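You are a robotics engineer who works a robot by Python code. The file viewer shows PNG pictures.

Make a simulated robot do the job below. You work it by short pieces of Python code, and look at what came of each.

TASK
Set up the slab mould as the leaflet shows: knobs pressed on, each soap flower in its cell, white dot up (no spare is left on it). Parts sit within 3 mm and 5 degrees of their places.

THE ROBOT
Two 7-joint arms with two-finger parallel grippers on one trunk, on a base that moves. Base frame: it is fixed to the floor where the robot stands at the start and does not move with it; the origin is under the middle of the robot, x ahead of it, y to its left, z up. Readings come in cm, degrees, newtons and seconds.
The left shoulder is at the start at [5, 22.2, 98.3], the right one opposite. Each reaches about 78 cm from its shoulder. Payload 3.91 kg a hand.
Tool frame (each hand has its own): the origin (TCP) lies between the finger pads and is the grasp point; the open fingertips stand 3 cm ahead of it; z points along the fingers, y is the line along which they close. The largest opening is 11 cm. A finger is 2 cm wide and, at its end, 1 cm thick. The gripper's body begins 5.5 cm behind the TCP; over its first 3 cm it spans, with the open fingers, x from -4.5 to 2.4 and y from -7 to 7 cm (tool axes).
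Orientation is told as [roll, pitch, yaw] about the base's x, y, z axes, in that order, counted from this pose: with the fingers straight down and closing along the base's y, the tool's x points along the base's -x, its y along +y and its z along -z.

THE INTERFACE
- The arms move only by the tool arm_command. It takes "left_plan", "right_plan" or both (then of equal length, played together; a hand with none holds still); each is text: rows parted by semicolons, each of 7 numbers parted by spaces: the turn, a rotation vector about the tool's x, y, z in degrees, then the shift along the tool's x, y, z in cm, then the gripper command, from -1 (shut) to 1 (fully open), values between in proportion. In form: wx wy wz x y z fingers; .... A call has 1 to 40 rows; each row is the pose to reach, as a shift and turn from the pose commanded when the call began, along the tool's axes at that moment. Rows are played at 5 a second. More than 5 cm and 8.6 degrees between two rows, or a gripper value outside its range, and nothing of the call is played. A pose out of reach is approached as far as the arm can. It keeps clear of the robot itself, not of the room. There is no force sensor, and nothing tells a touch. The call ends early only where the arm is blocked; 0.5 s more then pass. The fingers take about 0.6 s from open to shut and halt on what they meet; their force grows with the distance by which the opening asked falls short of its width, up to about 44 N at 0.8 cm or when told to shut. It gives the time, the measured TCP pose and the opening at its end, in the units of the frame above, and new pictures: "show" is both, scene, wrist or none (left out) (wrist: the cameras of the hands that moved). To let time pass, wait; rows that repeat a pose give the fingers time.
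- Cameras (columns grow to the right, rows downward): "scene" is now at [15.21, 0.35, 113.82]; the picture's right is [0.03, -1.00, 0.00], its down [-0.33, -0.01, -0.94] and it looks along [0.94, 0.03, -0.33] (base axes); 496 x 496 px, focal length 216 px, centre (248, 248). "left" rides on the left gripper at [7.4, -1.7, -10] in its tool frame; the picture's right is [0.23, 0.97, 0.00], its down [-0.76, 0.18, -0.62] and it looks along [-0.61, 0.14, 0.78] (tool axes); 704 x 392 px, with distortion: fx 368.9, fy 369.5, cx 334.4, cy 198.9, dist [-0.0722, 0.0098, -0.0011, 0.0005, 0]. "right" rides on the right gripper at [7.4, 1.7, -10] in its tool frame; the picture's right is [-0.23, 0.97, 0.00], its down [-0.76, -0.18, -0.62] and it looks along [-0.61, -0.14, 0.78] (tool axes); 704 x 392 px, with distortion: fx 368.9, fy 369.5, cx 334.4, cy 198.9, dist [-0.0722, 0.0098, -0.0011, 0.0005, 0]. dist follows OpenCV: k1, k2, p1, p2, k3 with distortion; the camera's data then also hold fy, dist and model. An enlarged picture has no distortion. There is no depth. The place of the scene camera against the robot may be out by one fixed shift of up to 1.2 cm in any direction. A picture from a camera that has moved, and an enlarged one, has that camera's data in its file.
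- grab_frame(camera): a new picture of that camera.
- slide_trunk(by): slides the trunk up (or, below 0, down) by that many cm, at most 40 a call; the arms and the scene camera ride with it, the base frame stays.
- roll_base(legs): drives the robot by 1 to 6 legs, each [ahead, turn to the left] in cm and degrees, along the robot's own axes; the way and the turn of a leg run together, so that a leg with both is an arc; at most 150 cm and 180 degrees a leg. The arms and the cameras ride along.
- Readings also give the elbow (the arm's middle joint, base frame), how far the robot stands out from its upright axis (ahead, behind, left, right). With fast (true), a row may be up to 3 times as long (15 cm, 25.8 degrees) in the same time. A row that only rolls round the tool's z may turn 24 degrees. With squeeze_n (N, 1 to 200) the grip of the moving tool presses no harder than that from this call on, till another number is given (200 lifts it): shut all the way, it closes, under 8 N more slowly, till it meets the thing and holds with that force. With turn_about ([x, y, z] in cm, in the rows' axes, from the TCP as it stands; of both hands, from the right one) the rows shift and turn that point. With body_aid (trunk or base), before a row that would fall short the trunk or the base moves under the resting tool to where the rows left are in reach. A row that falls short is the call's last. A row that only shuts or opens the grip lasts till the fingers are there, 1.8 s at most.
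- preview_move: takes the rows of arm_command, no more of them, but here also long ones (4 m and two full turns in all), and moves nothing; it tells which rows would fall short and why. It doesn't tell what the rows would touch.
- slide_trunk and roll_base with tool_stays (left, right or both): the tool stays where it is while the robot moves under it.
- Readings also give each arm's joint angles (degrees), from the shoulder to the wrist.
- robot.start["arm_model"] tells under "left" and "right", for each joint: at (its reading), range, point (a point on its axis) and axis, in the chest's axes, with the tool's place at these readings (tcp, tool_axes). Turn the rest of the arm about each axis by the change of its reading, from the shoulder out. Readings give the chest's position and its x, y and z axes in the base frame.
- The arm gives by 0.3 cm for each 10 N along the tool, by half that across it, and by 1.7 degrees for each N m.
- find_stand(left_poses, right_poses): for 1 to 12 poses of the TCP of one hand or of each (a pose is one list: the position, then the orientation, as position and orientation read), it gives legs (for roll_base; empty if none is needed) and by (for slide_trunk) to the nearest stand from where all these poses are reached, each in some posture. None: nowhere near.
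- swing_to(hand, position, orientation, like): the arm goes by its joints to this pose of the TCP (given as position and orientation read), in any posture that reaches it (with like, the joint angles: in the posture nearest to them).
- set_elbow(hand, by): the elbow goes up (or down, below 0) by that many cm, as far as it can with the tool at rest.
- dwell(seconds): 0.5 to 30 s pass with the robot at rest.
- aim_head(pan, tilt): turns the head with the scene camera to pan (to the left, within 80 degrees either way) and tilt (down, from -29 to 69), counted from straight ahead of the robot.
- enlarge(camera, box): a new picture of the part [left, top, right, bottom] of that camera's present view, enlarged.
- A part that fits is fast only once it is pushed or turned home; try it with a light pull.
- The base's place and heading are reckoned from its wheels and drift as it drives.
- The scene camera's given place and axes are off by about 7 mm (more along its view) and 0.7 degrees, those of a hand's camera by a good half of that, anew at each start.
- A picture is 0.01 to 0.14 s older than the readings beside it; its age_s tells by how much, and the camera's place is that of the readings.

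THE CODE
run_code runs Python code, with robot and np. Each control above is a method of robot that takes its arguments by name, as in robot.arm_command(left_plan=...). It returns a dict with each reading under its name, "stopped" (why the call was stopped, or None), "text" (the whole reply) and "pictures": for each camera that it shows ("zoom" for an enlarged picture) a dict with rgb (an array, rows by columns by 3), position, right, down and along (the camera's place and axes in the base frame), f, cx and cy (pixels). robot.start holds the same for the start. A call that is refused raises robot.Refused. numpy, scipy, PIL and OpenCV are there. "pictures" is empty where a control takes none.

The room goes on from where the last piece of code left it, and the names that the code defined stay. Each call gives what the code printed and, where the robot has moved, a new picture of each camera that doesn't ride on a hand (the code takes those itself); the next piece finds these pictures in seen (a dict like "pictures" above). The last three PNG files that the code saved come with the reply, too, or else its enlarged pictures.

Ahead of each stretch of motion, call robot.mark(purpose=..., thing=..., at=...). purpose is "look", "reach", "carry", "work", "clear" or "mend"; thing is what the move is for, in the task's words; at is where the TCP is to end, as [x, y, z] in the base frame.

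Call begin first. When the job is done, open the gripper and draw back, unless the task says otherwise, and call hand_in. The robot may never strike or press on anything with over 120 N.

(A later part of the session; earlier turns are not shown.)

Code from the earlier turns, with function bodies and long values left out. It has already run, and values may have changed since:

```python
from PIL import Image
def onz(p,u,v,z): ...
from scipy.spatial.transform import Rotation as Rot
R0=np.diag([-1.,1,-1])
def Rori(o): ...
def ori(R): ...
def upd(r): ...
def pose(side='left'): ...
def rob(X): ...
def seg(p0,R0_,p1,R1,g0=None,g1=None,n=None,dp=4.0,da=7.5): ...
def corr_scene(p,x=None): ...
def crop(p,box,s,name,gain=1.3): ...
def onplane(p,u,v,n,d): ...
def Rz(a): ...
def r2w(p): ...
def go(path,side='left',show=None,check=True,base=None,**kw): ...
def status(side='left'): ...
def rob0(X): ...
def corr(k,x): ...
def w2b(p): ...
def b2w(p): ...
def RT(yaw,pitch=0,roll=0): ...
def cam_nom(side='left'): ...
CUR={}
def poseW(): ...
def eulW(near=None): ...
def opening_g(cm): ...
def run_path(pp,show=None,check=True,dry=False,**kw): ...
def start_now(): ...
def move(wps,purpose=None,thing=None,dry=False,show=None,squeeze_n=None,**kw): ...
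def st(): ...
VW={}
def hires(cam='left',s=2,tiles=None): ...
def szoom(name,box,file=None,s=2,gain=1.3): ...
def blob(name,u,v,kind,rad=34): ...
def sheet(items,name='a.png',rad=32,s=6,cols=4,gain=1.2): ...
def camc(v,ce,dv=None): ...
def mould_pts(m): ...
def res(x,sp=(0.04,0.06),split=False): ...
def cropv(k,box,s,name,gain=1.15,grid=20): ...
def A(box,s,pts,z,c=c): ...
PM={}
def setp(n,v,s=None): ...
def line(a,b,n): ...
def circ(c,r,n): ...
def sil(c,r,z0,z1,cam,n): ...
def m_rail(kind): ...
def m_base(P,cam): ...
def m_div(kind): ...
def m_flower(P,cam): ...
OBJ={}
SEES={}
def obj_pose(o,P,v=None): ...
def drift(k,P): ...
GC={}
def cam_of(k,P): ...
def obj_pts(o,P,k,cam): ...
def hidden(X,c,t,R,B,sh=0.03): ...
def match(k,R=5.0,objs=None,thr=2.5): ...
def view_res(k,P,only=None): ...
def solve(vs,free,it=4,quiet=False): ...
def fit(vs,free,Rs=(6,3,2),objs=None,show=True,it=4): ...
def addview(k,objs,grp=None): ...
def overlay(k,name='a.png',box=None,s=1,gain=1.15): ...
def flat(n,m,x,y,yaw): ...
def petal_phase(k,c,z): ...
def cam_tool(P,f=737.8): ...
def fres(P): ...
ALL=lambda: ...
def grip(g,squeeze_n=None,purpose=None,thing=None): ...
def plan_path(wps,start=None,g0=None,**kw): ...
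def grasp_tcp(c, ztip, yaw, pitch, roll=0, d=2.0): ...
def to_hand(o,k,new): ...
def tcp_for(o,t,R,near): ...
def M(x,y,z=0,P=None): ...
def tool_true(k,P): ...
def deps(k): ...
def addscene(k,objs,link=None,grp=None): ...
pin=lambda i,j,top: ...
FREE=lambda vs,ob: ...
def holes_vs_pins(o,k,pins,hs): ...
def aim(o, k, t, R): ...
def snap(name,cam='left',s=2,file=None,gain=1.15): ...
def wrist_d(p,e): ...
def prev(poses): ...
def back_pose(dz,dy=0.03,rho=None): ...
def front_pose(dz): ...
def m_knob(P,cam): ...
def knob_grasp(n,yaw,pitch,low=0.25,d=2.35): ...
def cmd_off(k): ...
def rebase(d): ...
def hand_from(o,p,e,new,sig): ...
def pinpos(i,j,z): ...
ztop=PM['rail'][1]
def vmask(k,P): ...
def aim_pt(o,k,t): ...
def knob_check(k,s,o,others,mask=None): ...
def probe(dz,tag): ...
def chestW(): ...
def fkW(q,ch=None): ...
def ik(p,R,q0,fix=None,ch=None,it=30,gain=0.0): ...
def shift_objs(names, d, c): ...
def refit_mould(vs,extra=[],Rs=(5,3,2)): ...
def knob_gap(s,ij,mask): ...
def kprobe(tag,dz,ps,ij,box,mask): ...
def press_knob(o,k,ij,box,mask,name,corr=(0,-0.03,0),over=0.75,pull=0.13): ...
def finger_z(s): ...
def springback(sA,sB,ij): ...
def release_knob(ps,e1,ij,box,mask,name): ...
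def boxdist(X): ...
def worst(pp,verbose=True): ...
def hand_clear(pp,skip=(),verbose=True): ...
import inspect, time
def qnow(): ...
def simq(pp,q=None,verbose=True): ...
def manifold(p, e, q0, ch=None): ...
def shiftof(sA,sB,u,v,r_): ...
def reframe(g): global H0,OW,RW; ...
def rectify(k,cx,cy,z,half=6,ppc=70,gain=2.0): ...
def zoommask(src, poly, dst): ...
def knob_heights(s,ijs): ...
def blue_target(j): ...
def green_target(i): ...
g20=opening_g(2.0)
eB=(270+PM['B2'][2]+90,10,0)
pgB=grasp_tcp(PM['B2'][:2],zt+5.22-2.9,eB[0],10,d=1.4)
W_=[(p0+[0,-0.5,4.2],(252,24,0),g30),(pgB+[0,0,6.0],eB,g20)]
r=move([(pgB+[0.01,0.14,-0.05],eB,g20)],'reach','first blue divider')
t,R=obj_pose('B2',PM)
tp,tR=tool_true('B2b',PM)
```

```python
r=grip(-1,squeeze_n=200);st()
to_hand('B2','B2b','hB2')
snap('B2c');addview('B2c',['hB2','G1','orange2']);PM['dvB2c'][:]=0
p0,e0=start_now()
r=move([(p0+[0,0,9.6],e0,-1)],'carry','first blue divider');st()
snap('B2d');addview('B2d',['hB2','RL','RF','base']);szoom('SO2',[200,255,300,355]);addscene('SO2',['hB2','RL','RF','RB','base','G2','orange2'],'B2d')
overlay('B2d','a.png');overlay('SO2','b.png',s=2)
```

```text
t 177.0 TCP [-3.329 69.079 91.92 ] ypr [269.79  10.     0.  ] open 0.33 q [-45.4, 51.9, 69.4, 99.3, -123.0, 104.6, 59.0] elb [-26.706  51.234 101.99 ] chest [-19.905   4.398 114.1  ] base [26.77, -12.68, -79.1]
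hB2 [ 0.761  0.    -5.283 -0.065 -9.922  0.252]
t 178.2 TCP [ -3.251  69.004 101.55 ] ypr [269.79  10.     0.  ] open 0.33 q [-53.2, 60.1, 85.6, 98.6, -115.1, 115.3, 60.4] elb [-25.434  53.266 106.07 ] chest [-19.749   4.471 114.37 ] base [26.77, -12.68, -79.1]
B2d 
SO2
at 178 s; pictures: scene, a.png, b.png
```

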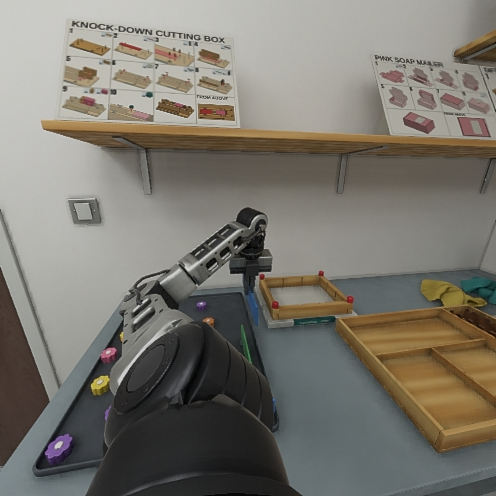

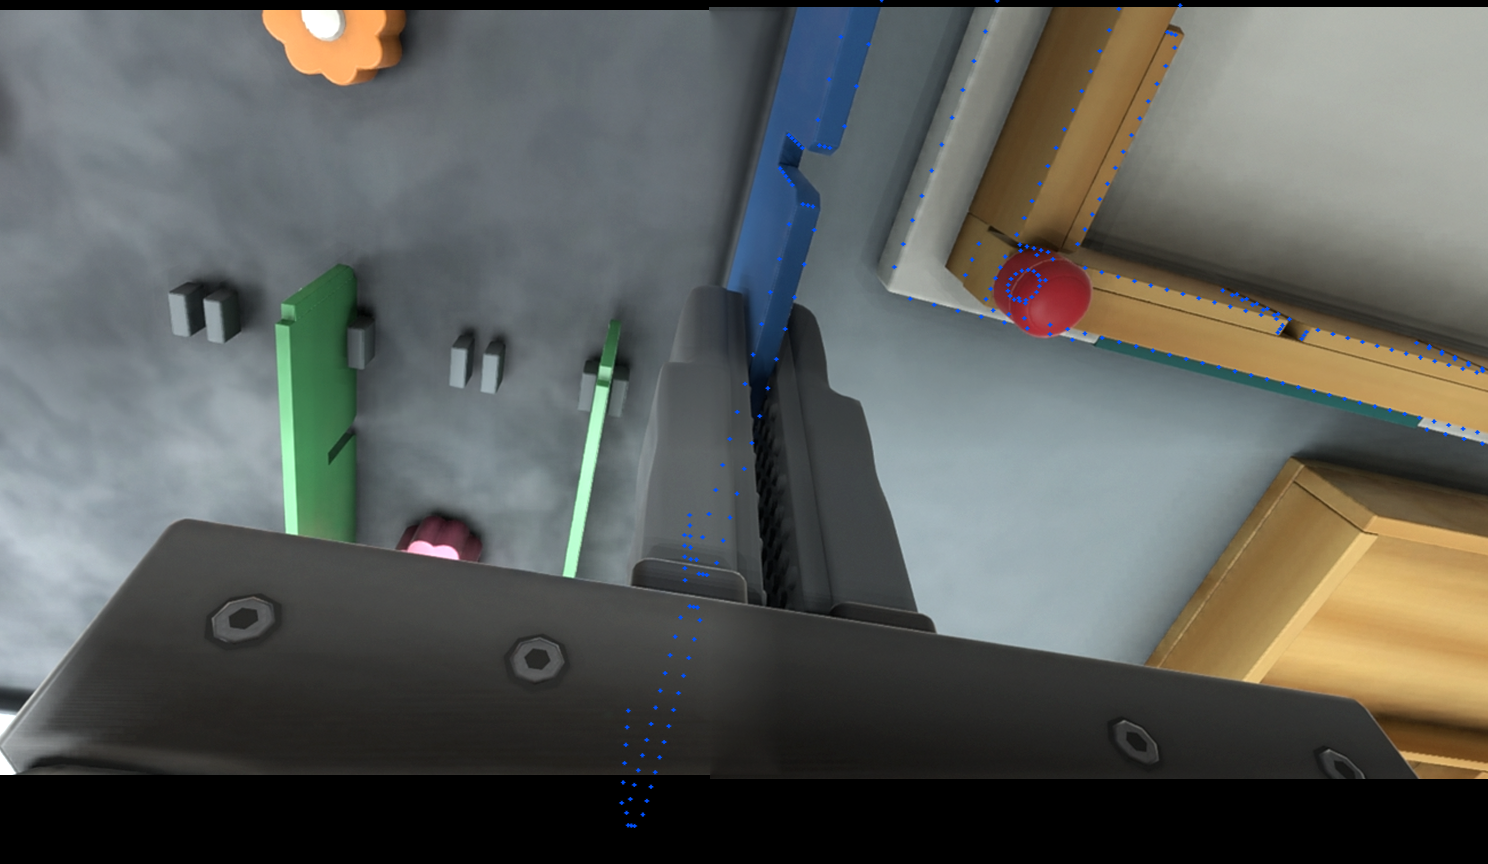

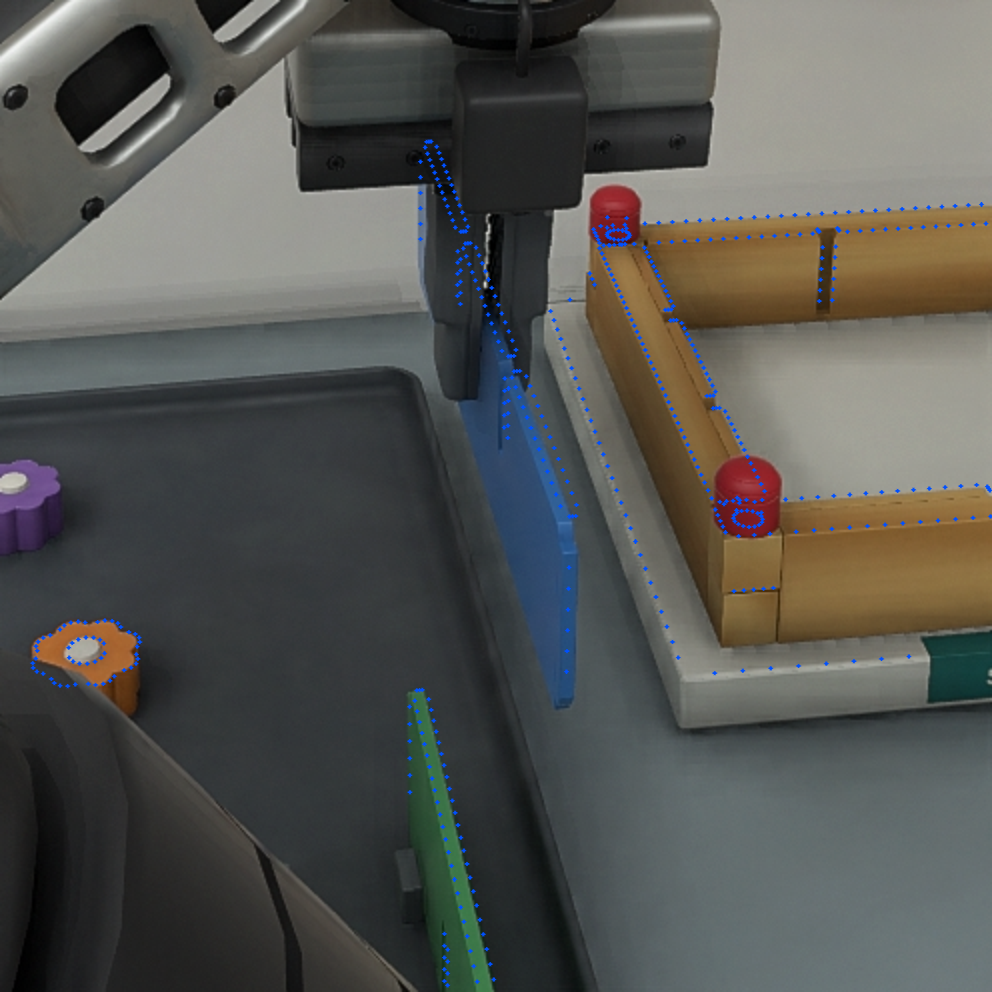

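```python
robot.mark(purpose='carry',thing='first blue divider',at=[round(float(a),2) for a in w2b(p0+[24.2,0,9.6])])
r=upd(robot.roll_base(legs=[[24.2,0]]));CUR['cmd']=None;print(r['stopped']);st()
snap('B2e',file='a.png');szoom('SP1',[180,250,300,370],'b.png');szoom('SP2',[0,250,200,450],'c.png')
```

```text
None
t 180.3 TCP [ 20.267  69.187 101.4  ] ypr [269.69   9.9    0.  ] open 0.33 q [-53.1, 60.2, 85.5, 98.4, -115.1, 115.2, 60.3] elb [ -1.708  53.472 106.55 ] chest [  3.533   4.423 114.45 ] base [31.32, -35.74, -79.6]
at 180 s; pictures: scene, a.png, b.png, c.png
```

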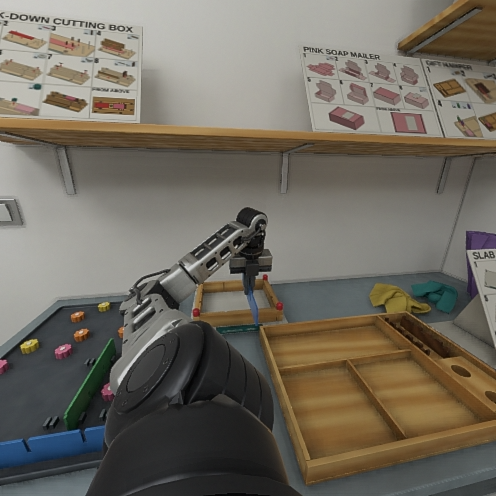

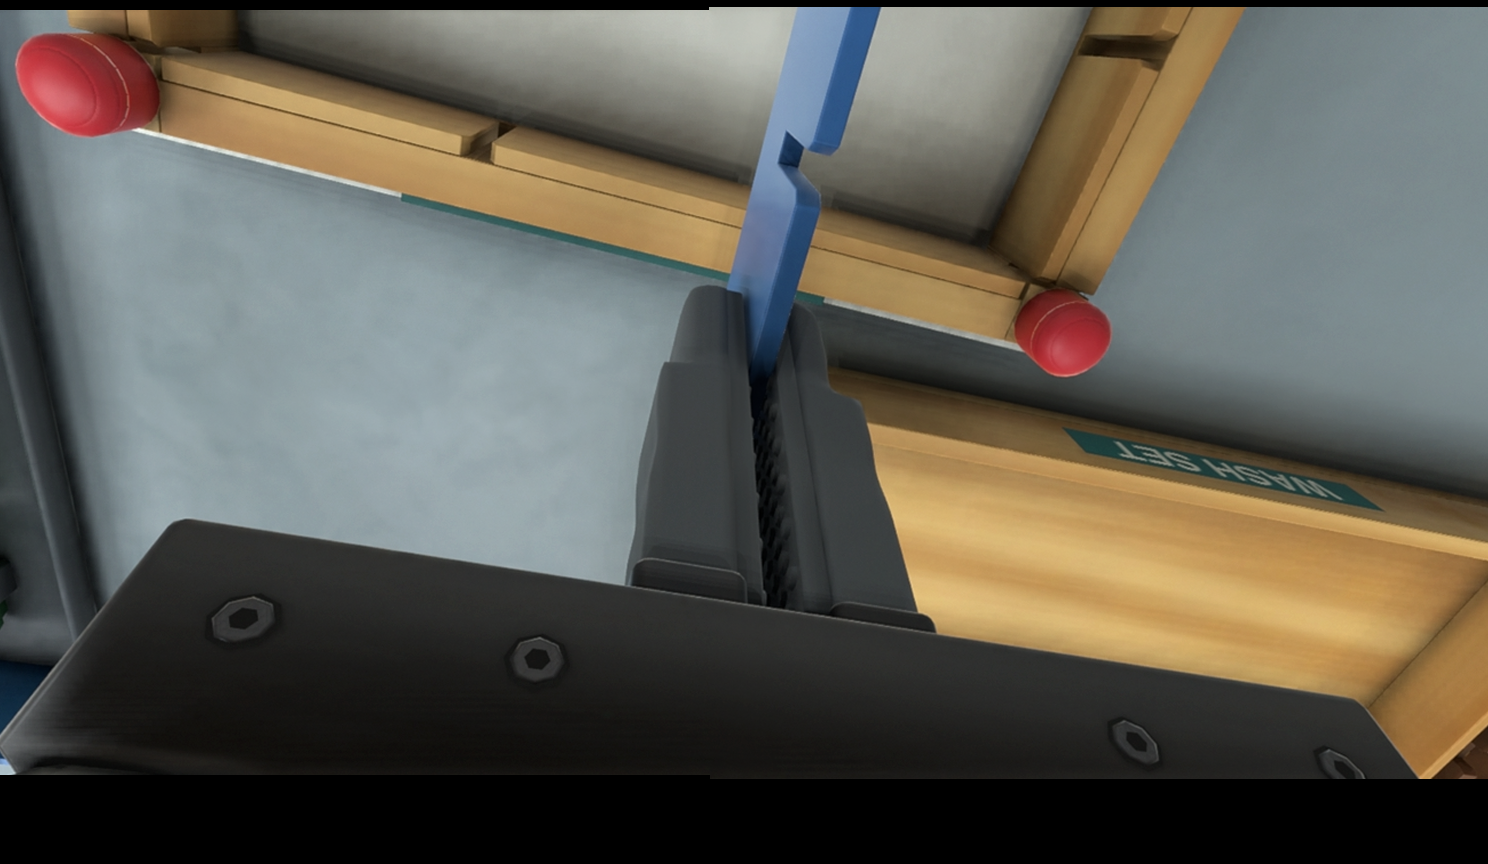

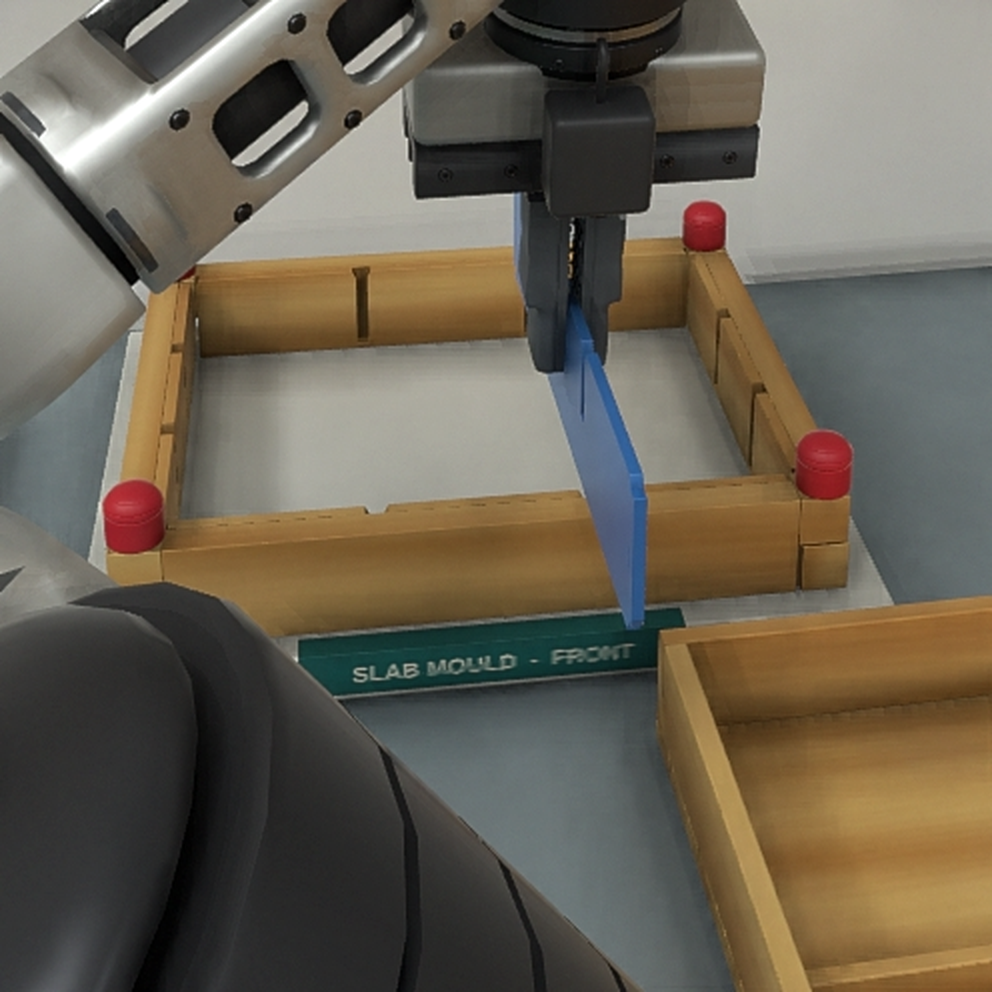

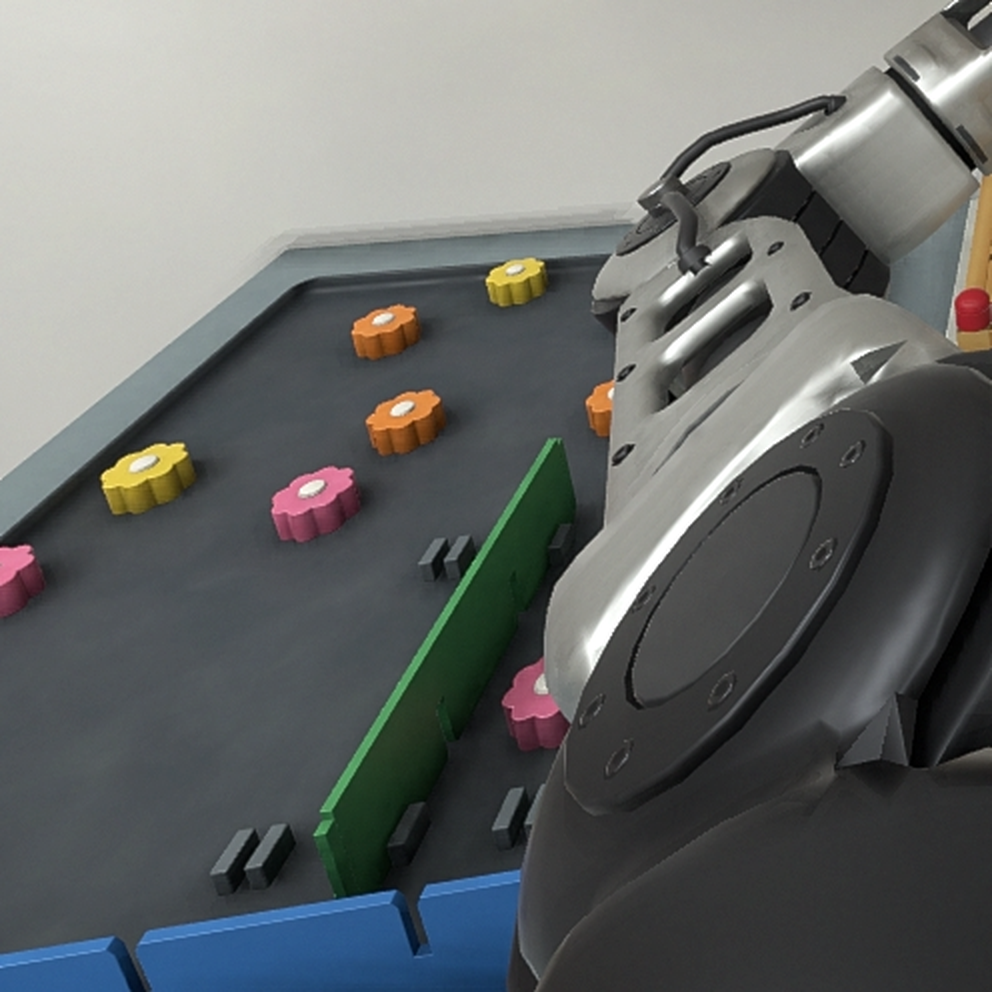

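```python
KN=['N-1-1','N1-1','N11','N-11']
def place_knobs():
    for n,ij in zip(KN,[(-1,-1),(1,-1),(1,1),(-1,1)]):
        OBJ[n]=('K','flat','zk');setp(n,np.r_[pinpos(*ij,0)[:2],0])
setp('zk',[PM['zb'][0]+ztop]);place_knobs()
addview('B2e',['hB2','RF','RR','N-1-1','N1-1'],'g5');addscene('SP1',['hB2','RL','RR','RF','RB','base','N-1-1','N1-1','N11'],'B2e','g5');addscene('SP2',['G1','yellow2','yellow3','orange1','orange3','pink2'],None,'g5')
VW['SP1']['mask']=[np.array(p)/2 for p in ([(0,0),(500,0),(150,295),(0,440)],[(0,500),(230,595),(640,992),(0,992)],[(400,0),(770,0),(760,190),(630,220),(610,372),(530,378),(512,200),(410,200)],[(655,628),(992,595),(992,992),(700,992)])]
VW['SP2']['mask']=[np.array([(992,0),(640,190),(590,300),(600,530),(540,600),(515,992),(992,992)])/2]
c=cam_of('SP1',PM) if 'g5' in PM else None
GC['g5']=[5,75,0];setp('g5',[0,0,0],[1,1,1]);c=cam_of('SP1',PM)
for (u,v),ij in (((134,515),(-1,-1)),((704,225),(1,1)),((825,464),(1,-1))):print(onz(c,u/2,v/2,PM['zb'][0]+ztop+1)-pinpos(*ij,ztop+1))
```

```text
[-0.563 -0.234  0.   ]
[-0.58  -0.244  0.   ]
[-0.543 -0.3    0.   ]
at 180 s; pictures: none, as the robot has not moved
```

```python
setp('g5',[0.56,0.24,0.05],[1,1,1]);V=['B2e','SP1','SP2']
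fit(V,['g5']+['dv'+k for k in V],Rs=(10,6,3,2),objs=[o for o in set(sum([SEES[k] for k in V],[])) if o!='hB2'])
overlay('B2e','a.png');overlay('SP1','b.png',s=2);overlay('SP2','c.png',s=2)
```

```text
g5 [0.491 0.162 0.043] +- [0.047 0.043 0.044]
dvB2e [-0.05  -0.023 -0.035 -0.017 -0.015 -0.006] +- [0.045 0.043 0.01  0.064 0.062 0.046]
dvSP1 [ 0.053  0.046  0.011 -0.033  0.005 -0.034] +- [0.048 0.044 0.042 0.034 0.039 0.043]
dvSP2 [-0.003 -0.024 -0.024 -0.03  -0.04  -0.016] +- [0.048 0.05  0.052 0.039 0.048 0.046]
B2e RF:52/1.32 RR:34/0.33 N-1-1:15/0.91 N1-1:20/0.74
SP1 RL:107/0.23 RR:120/0.19 RF:91/0.33 RB:91/0.17 base:27/0.04 N-1-1:34/0.45 N1-1:44/0.71 N11:33/0.36
SP2 G1:112/0.11 yellow2:54/0.22 yellow3:54/0.25 orange1:54/0.17 orange3:54/0.17 pink2:54/0.20
at 180 s; pictures: a.png, b.png, c.png
```

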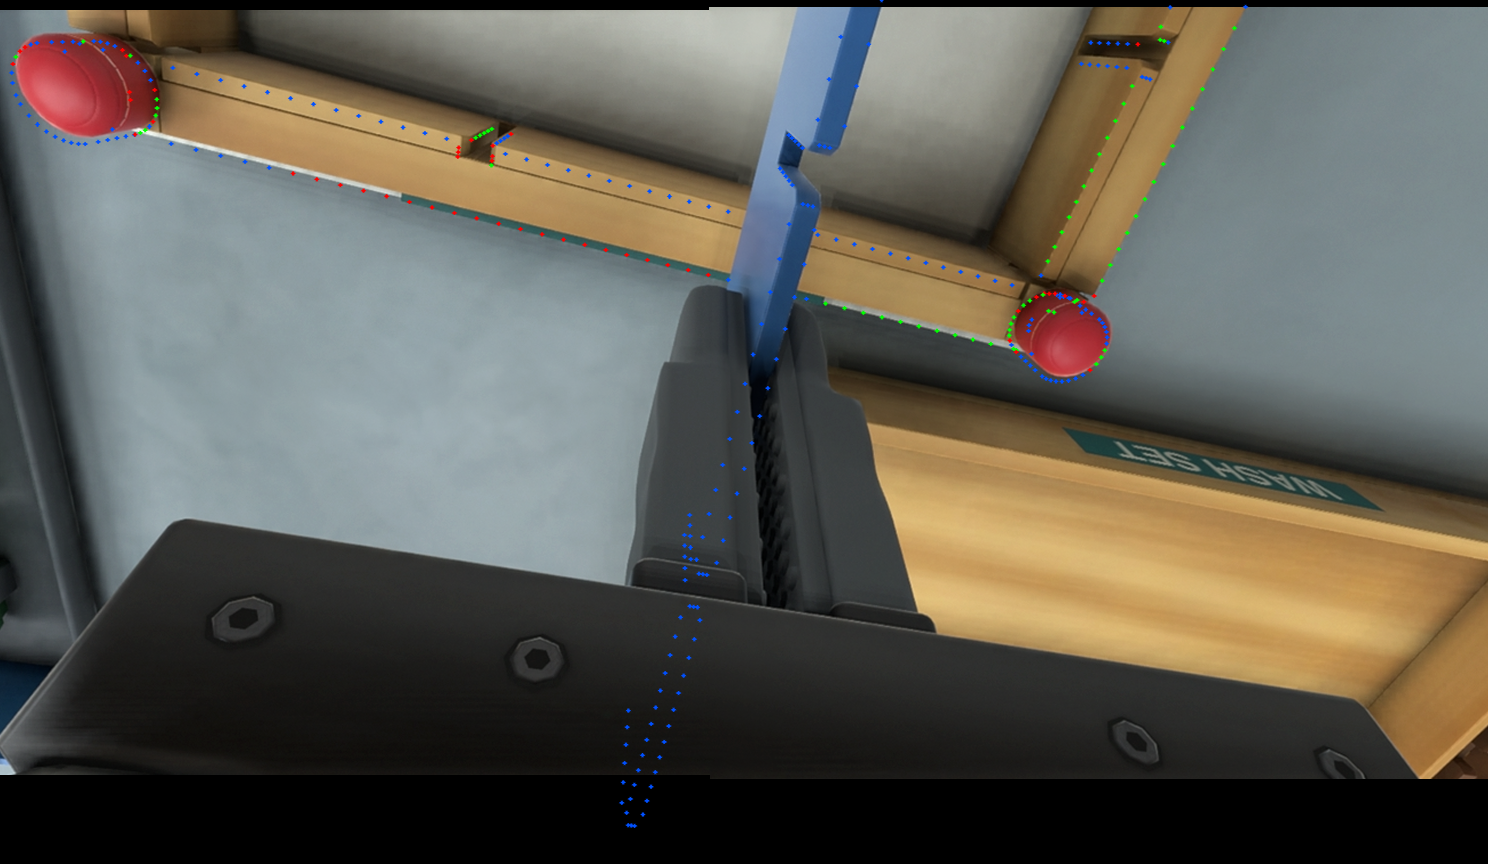

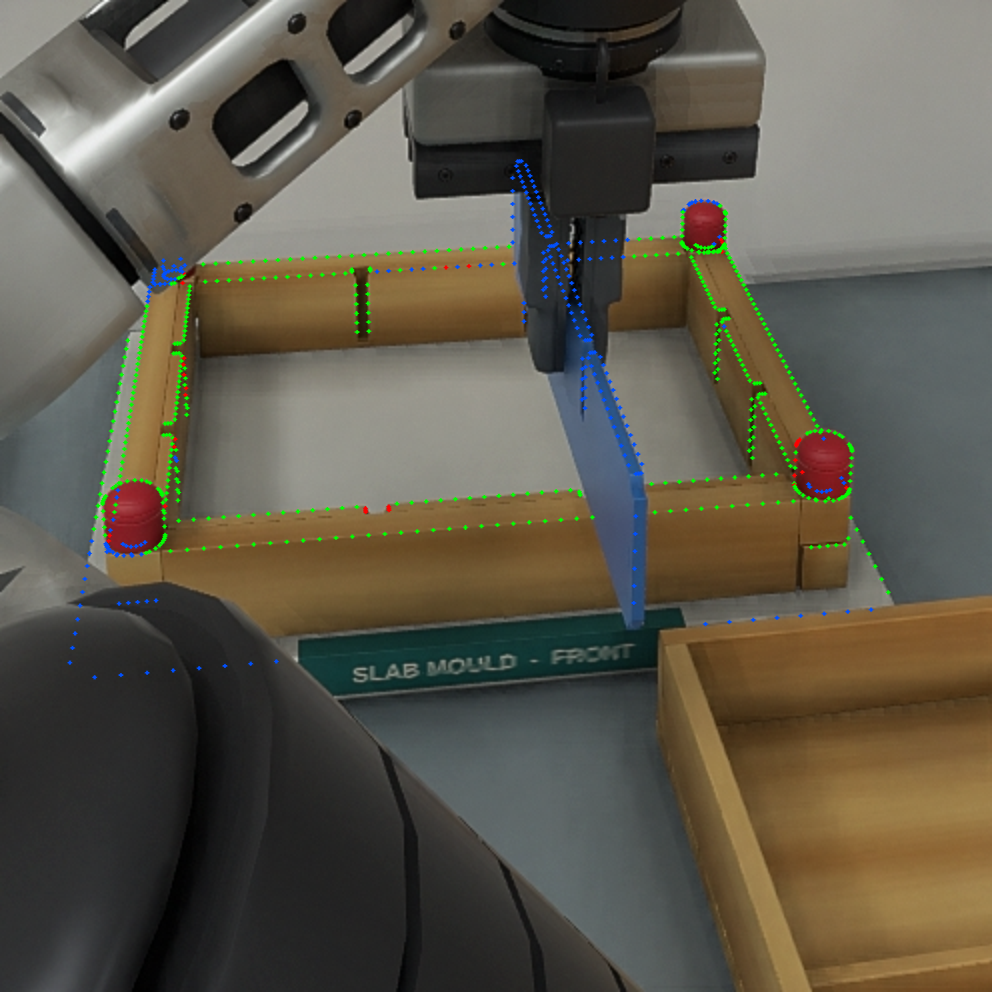

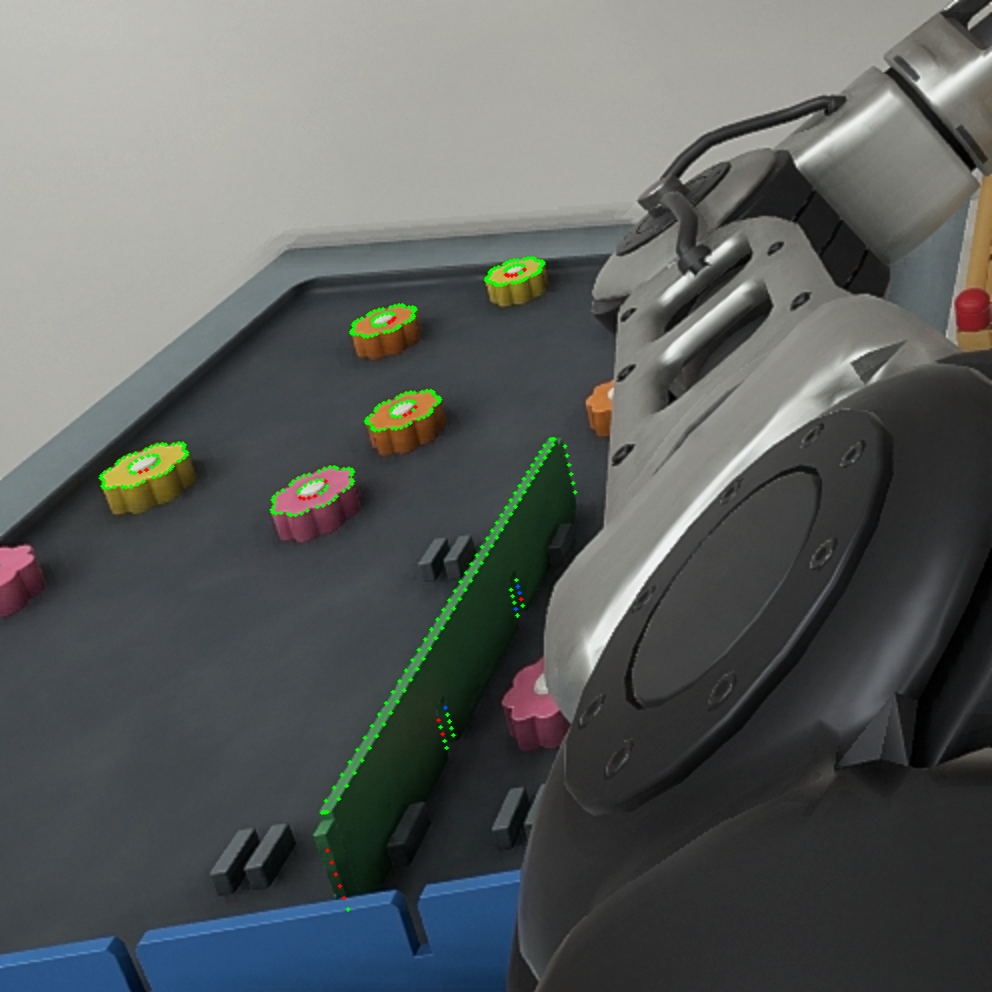

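```python
import io,contextlib,re
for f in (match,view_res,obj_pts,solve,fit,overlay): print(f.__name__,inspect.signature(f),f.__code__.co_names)
def score(k):
    b=io.StringIO()
    with contextlib.redirect_stdout(b): overlay(k,'/tmp/x.png')
    m=re.findall(r'(\S+):(\d+)/([\d.]+)',b.getvalue());return sum(int(n)/(1+float(e)**2) for _,n,e in m),b.getvalue().strip()
def fit_view(k,objs=None,steps=(-0.15,0,0.15),Rs=(6,4,2)):
    best=None
    for dx in steps:
        for dy in steps:
            PM['dv'+k][:]=[dx,dy,0,0,0,0];fit([k],['dv'+k],Rs=Rs,objs=objs,show=False,it=2);s,t=score(k)
            if best is None or s>best[0]:best=(s,t,PM['dv'+k].copy())
    PM['dv'+k][:]=best[2];fit([k],['dv'+k],Rs=(3,2),objs=objs,show=False);print(k,'dv',PM['dv'+k],score(k)[1])
t0=time.time();fit_view('B2e',objs=['RF','RR','N-1-1','N1-1']);print(time.time()-t0)
fit(V,['g5','hB2']+['dv'+k for k in V],Rs=(4,3,2))
overlay('B2e','a.png');overlay('SP1','b.png',s=2)
```

```text
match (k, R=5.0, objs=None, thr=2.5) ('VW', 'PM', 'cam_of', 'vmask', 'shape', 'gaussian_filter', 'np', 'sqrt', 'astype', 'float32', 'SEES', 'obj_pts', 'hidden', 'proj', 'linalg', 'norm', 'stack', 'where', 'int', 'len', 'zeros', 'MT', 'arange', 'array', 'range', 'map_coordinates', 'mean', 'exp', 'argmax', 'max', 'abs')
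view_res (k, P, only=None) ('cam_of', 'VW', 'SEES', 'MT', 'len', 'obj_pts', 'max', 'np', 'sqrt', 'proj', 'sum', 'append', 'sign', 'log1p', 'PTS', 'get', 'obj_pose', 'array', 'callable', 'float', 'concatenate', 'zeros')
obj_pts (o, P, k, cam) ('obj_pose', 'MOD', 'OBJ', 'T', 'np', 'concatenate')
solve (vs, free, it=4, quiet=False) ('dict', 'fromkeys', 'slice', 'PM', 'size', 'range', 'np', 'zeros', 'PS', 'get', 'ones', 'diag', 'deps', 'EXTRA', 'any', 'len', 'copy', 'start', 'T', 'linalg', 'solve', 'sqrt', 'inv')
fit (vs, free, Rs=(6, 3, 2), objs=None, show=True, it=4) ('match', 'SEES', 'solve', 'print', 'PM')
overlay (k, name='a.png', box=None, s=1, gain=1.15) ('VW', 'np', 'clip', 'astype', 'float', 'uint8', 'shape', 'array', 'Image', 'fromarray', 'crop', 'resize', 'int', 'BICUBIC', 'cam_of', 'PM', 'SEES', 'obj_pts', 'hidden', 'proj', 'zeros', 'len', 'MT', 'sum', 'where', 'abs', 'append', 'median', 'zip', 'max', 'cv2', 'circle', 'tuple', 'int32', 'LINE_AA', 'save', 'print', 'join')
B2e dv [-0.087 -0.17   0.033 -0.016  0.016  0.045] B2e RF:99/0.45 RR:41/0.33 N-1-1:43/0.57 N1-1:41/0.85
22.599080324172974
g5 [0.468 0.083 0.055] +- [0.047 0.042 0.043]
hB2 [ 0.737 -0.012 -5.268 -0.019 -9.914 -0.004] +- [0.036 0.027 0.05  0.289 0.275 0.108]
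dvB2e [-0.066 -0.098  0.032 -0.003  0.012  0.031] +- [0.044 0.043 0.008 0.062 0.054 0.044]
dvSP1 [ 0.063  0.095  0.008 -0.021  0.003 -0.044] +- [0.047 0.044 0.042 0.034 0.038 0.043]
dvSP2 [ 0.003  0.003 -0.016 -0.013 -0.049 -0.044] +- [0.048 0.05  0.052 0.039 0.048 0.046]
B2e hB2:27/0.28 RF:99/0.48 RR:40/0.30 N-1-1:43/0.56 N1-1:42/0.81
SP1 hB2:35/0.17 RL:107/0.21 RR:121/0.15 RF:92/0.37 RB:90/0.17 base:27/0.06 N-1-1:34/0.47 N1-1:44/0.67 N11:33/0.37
at 180 s; pictures: x.png, a.png, b.png
```

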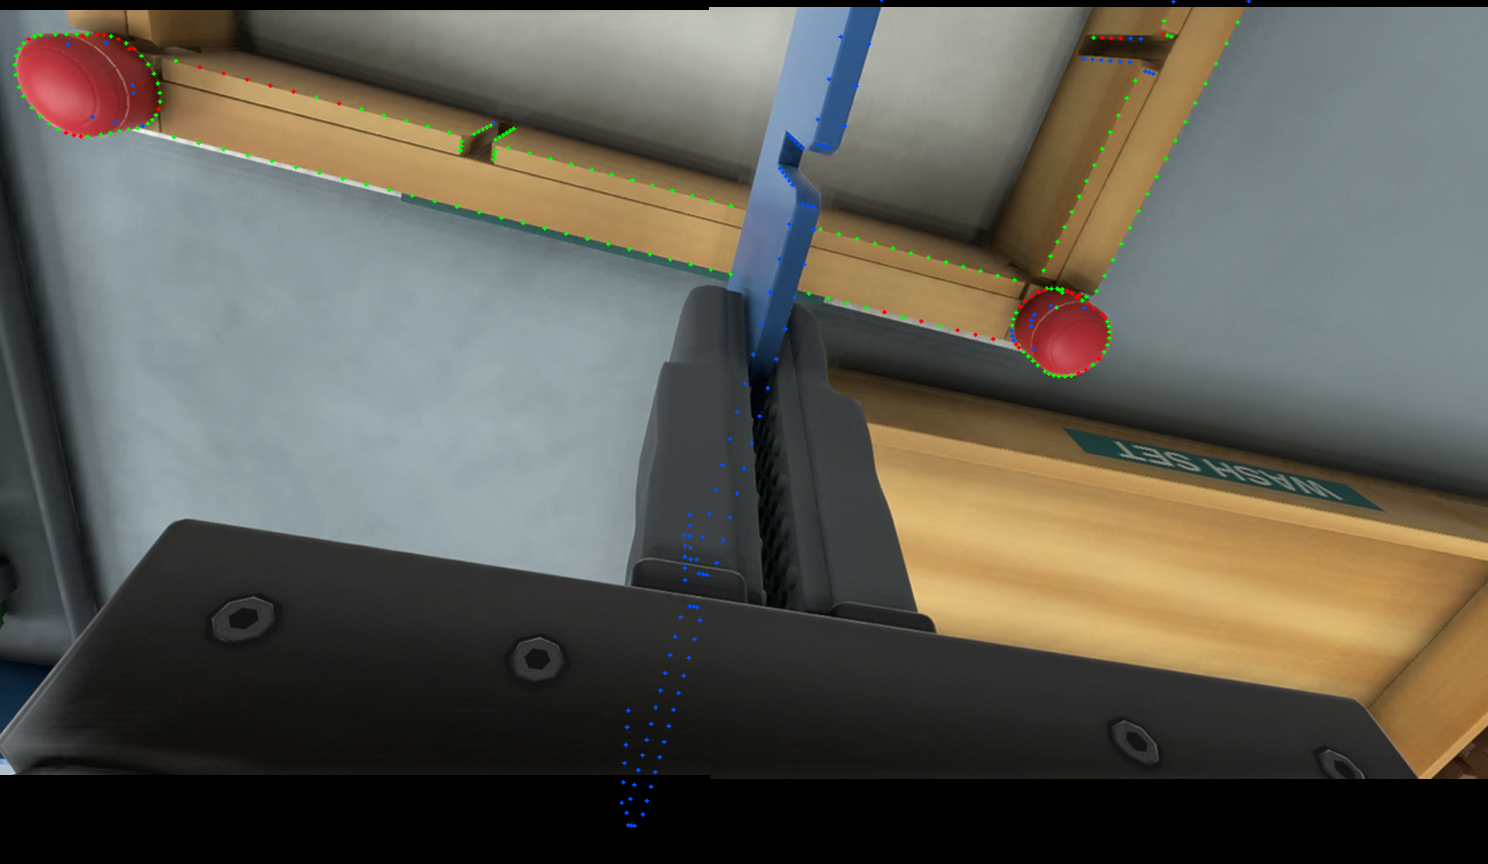

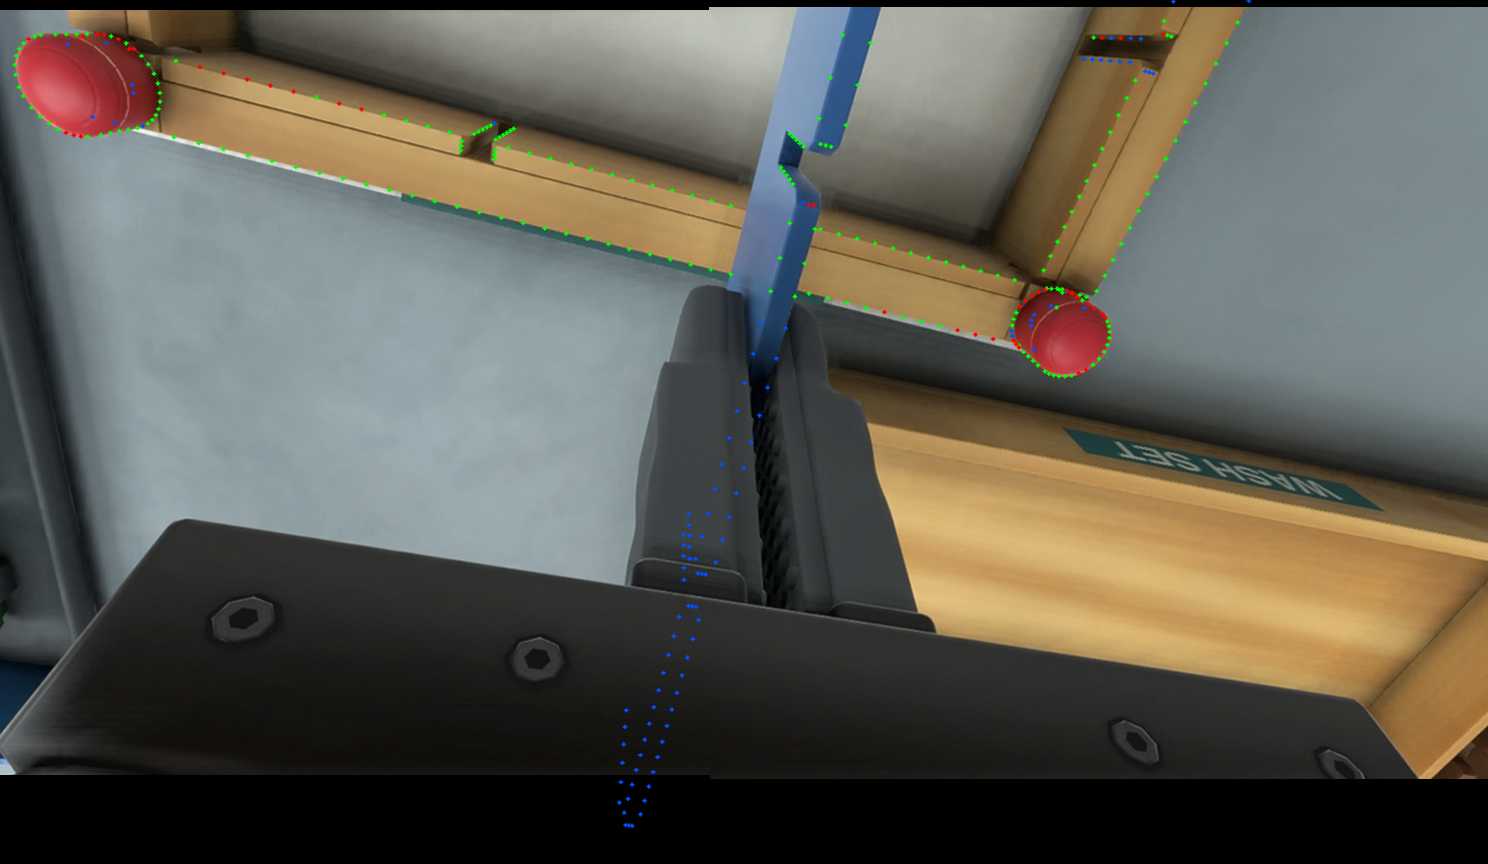

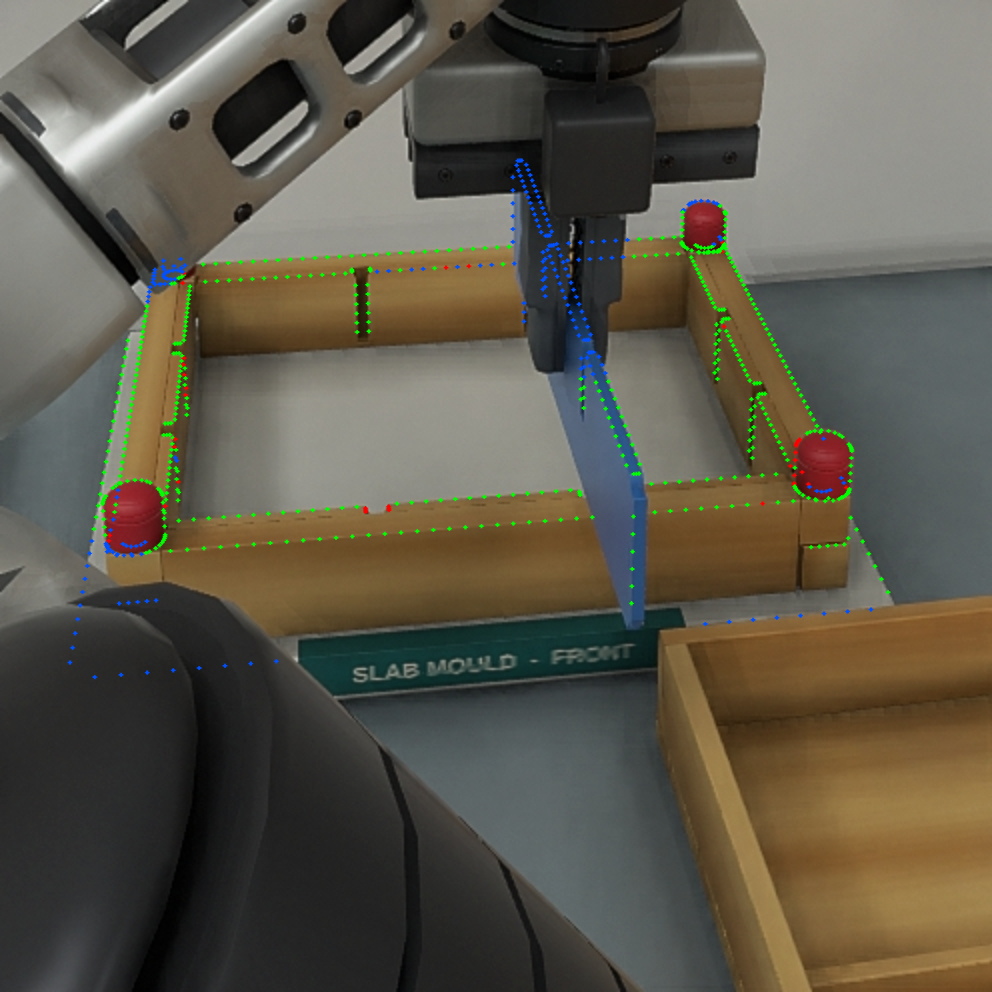

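```python
def score(k):
    out=[];s=0
    b=io.StringIO();sv=Image.Image.save
    Image.Image.save=lambda *a,**kw:None
    try:
        with contextlib.redirect_stdout(b): overlay(k,'x.png',box=(0,0,8,8))
    finally: Image.Image.save=sv
    m=re.findall(r'(\S+):(\d+)/([\d.]+)',b.getvalue());return sum(int(n)/(1+float(e)**2) for _,n,e in m),b.getvalue().strip()
tp,tR=tool_true('B2e',PM);reframe('g5');st()
e_=ori(tR)[::-1].copy();e_[0]%=360;print(tp,e_)
p_,e0=eulW();pm_=(p_+tp)/2;CUR['cmd']=(pm_,RT(*e0));CUR['cmde']=np.array(e0)
T,ya,_=blue_target(1);pt,et=tcp_for('hB2',T+[0,0,ztop+0.4],Rz(ya+180),178);print(pt,et,wrist_d(pt,et))
W_=[(np.r_[pt[:2]+[0.2,-0.8],101.2],(et[0]+2,et[1],et[2]),-1),(pt,et,-1)]
pp=plan_path(W_,start=start_now(),blend=1.5);o=simq(pp);worst(pp);hand_clear(pp);print(move(W_,dry=True,blend=1.5))
def held_clear(pp,o,half=12.1,H=5.22):
    p_=PM[o];Rh=Rot.from_euler('xyz',p_[3:6],degrees=True).as_matrix();X=np.array([[x,0,0] for x in np.linspace(-half,half,49)])@Rh.T+p_[:3];out=[]
    for p,e,g in pp:
        Y=X@(RT(*e)@R0).T+p;dk=min(np.linalg.norm(np.c_[np.maximum(np.linalg.norm(Y[:,:2]-PM[n][:2],axis=1)-1.03,0),np.maximum(Y[:,2]-94.3,0)],axis=1).min() for n in KN);out.append((Y[:,2].min(),dk,Y[:,1].max()))
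    return np.array(out).round(1)
print(held_clear(pp,'hB2').T)
```

```text
H0 [ 26.151 -32.267 -79.545] check [0. 0. 0.]
t 180.3 TCP [ 20.74   69.285 101.4  ] ypr [269.745   9.9     0.   ] open 0.33 q [-53.1, 60.2, 85.5, 98.4, -115.1, 115.2, 60.3] elb [ -1.22   53.549 106.55 ] chest [  4.068   4.505 114.45 ] base [31.32, -35.74, -79.6]
[ 20.779  69.227 101.464] [269.799   9.893   0.011]
[18.256 83.626 97.991] [178.109   9.914   0.02 ] 57.368593765039044
[ 20.7  69.9 101.4] [ -54.   60.   86.   97. -115.  114.   55.] elb [ -1.4  53.5 106.5] 0.0
[ 20.5  71.  101.4] [ -54.   60.   87.   94. -115.  112.   45.] elb [ -1.5  53.5 106.8] 0.0
[ 20.3  72.1 101.4] [ -55.   61.   88.   91. -114.  110.   36.] elb [ -1.4  53.6 107. ] 0.0
[ 20.1  73.2 101.4] [ -56.   61.   89.   88. -114.  109.   26.] elb [ -1.3  53.8 107.4] 0.0
[ 19.9  74.4 101.3] [ -57.   62.   90.   84. -113.  107.   16.] elb [ -1.1  53.9 107.7] 0.0
[ 19.7  75.5 101.3] [ -57.   63.   90.   80. -112.  106.    6.] elb [ -0.8  54.2 108.1] 0.0
[ 19.5  76.6 101.3] [ -58.   64.   91.   76. -112.  105.   -4.] elb [ -0.3  54.4 108.6] 0.0
[ 19.3  77.7 101.3] [ -59.   66.   92.   71. -111.  104.  -14.] elb [  0.3  54.7 109.2] 0.0
[ 19.1  78.9 101.3] [ -60.   68.   93.   65. -110.  103.  -24.] elb [  1.   55.1 109.8] 0.0
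[ 18.9  80.  101.2] [ -60.   70.   93.   59. -110.  103.  -35.] elb [  2.   55.4 110.5] 0.0
[ 18.7  81.1 101.2] [ -61.   73.   94.   52. -110.  102.  -47.] elb [  3.3  55.8 111.4] 0.0
[ 18.5  82.3 101. ] [ -62.   77.   95.   43. -110.  102.  -58.] elb [  4.9  56.2 112.4] 0.0
[18.3 83.3 99.5] [ -62.   80.   92.   35. -108.   99.  -67.] elb [  6.2  56.4 113. ] 0.01
[18.3 83.6 98. ] [ -62.   80.   87.   32. -104.   96.  -70.] elb [  6.5  56.4 112.9] 0.0
worst elbow clearance (7.6, 'B2', 3, array([  2. ,  53.5, 103.4]))
hand body clearance (6.7, 'wall', 13)
(14, 'every row is in reach')
[[96.1 96.1 96.1 96.  96.  96.  96.  96.  96.  95.9 95.9 95.7 94.1 92.7]
 [ 9.   9.3  8.7  7.5  6.5  5.8  4.6  3.4  3.6  5.3  6.   6.3  6.3  6.1]
 [82.1 83.  83.7 84.2 84.6 84.7 84.7 84.6 84.3 84.  83.5 83.1 83.5 84. ]]
at 180 s; pictures: scene
```

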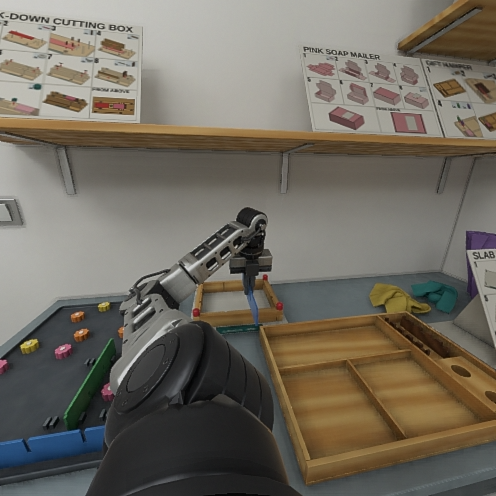

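```python
r=move(W_,'carry','first blue divider',blend=1.5);print(r['stopped']);st()
snap('B2f',file='a.png');szoom('SQ1',[185,250,295,360],'b.png')
```

```text
None
t 183.5 TCP [18.115 83.498 97.97 ] ypr [178.545   9.9    -0.2  ] open 0.33 q [-48.9, 79.3, 82.4, 34.4, -112.4, 98.3, -69.2] elb [  6.342  56.669 111.75 ] chest [  4.098   4.5   114.47 ] base [31.33, -35.79, -79.6]
at 183 s; pictures: scene, a.png, b.png
```

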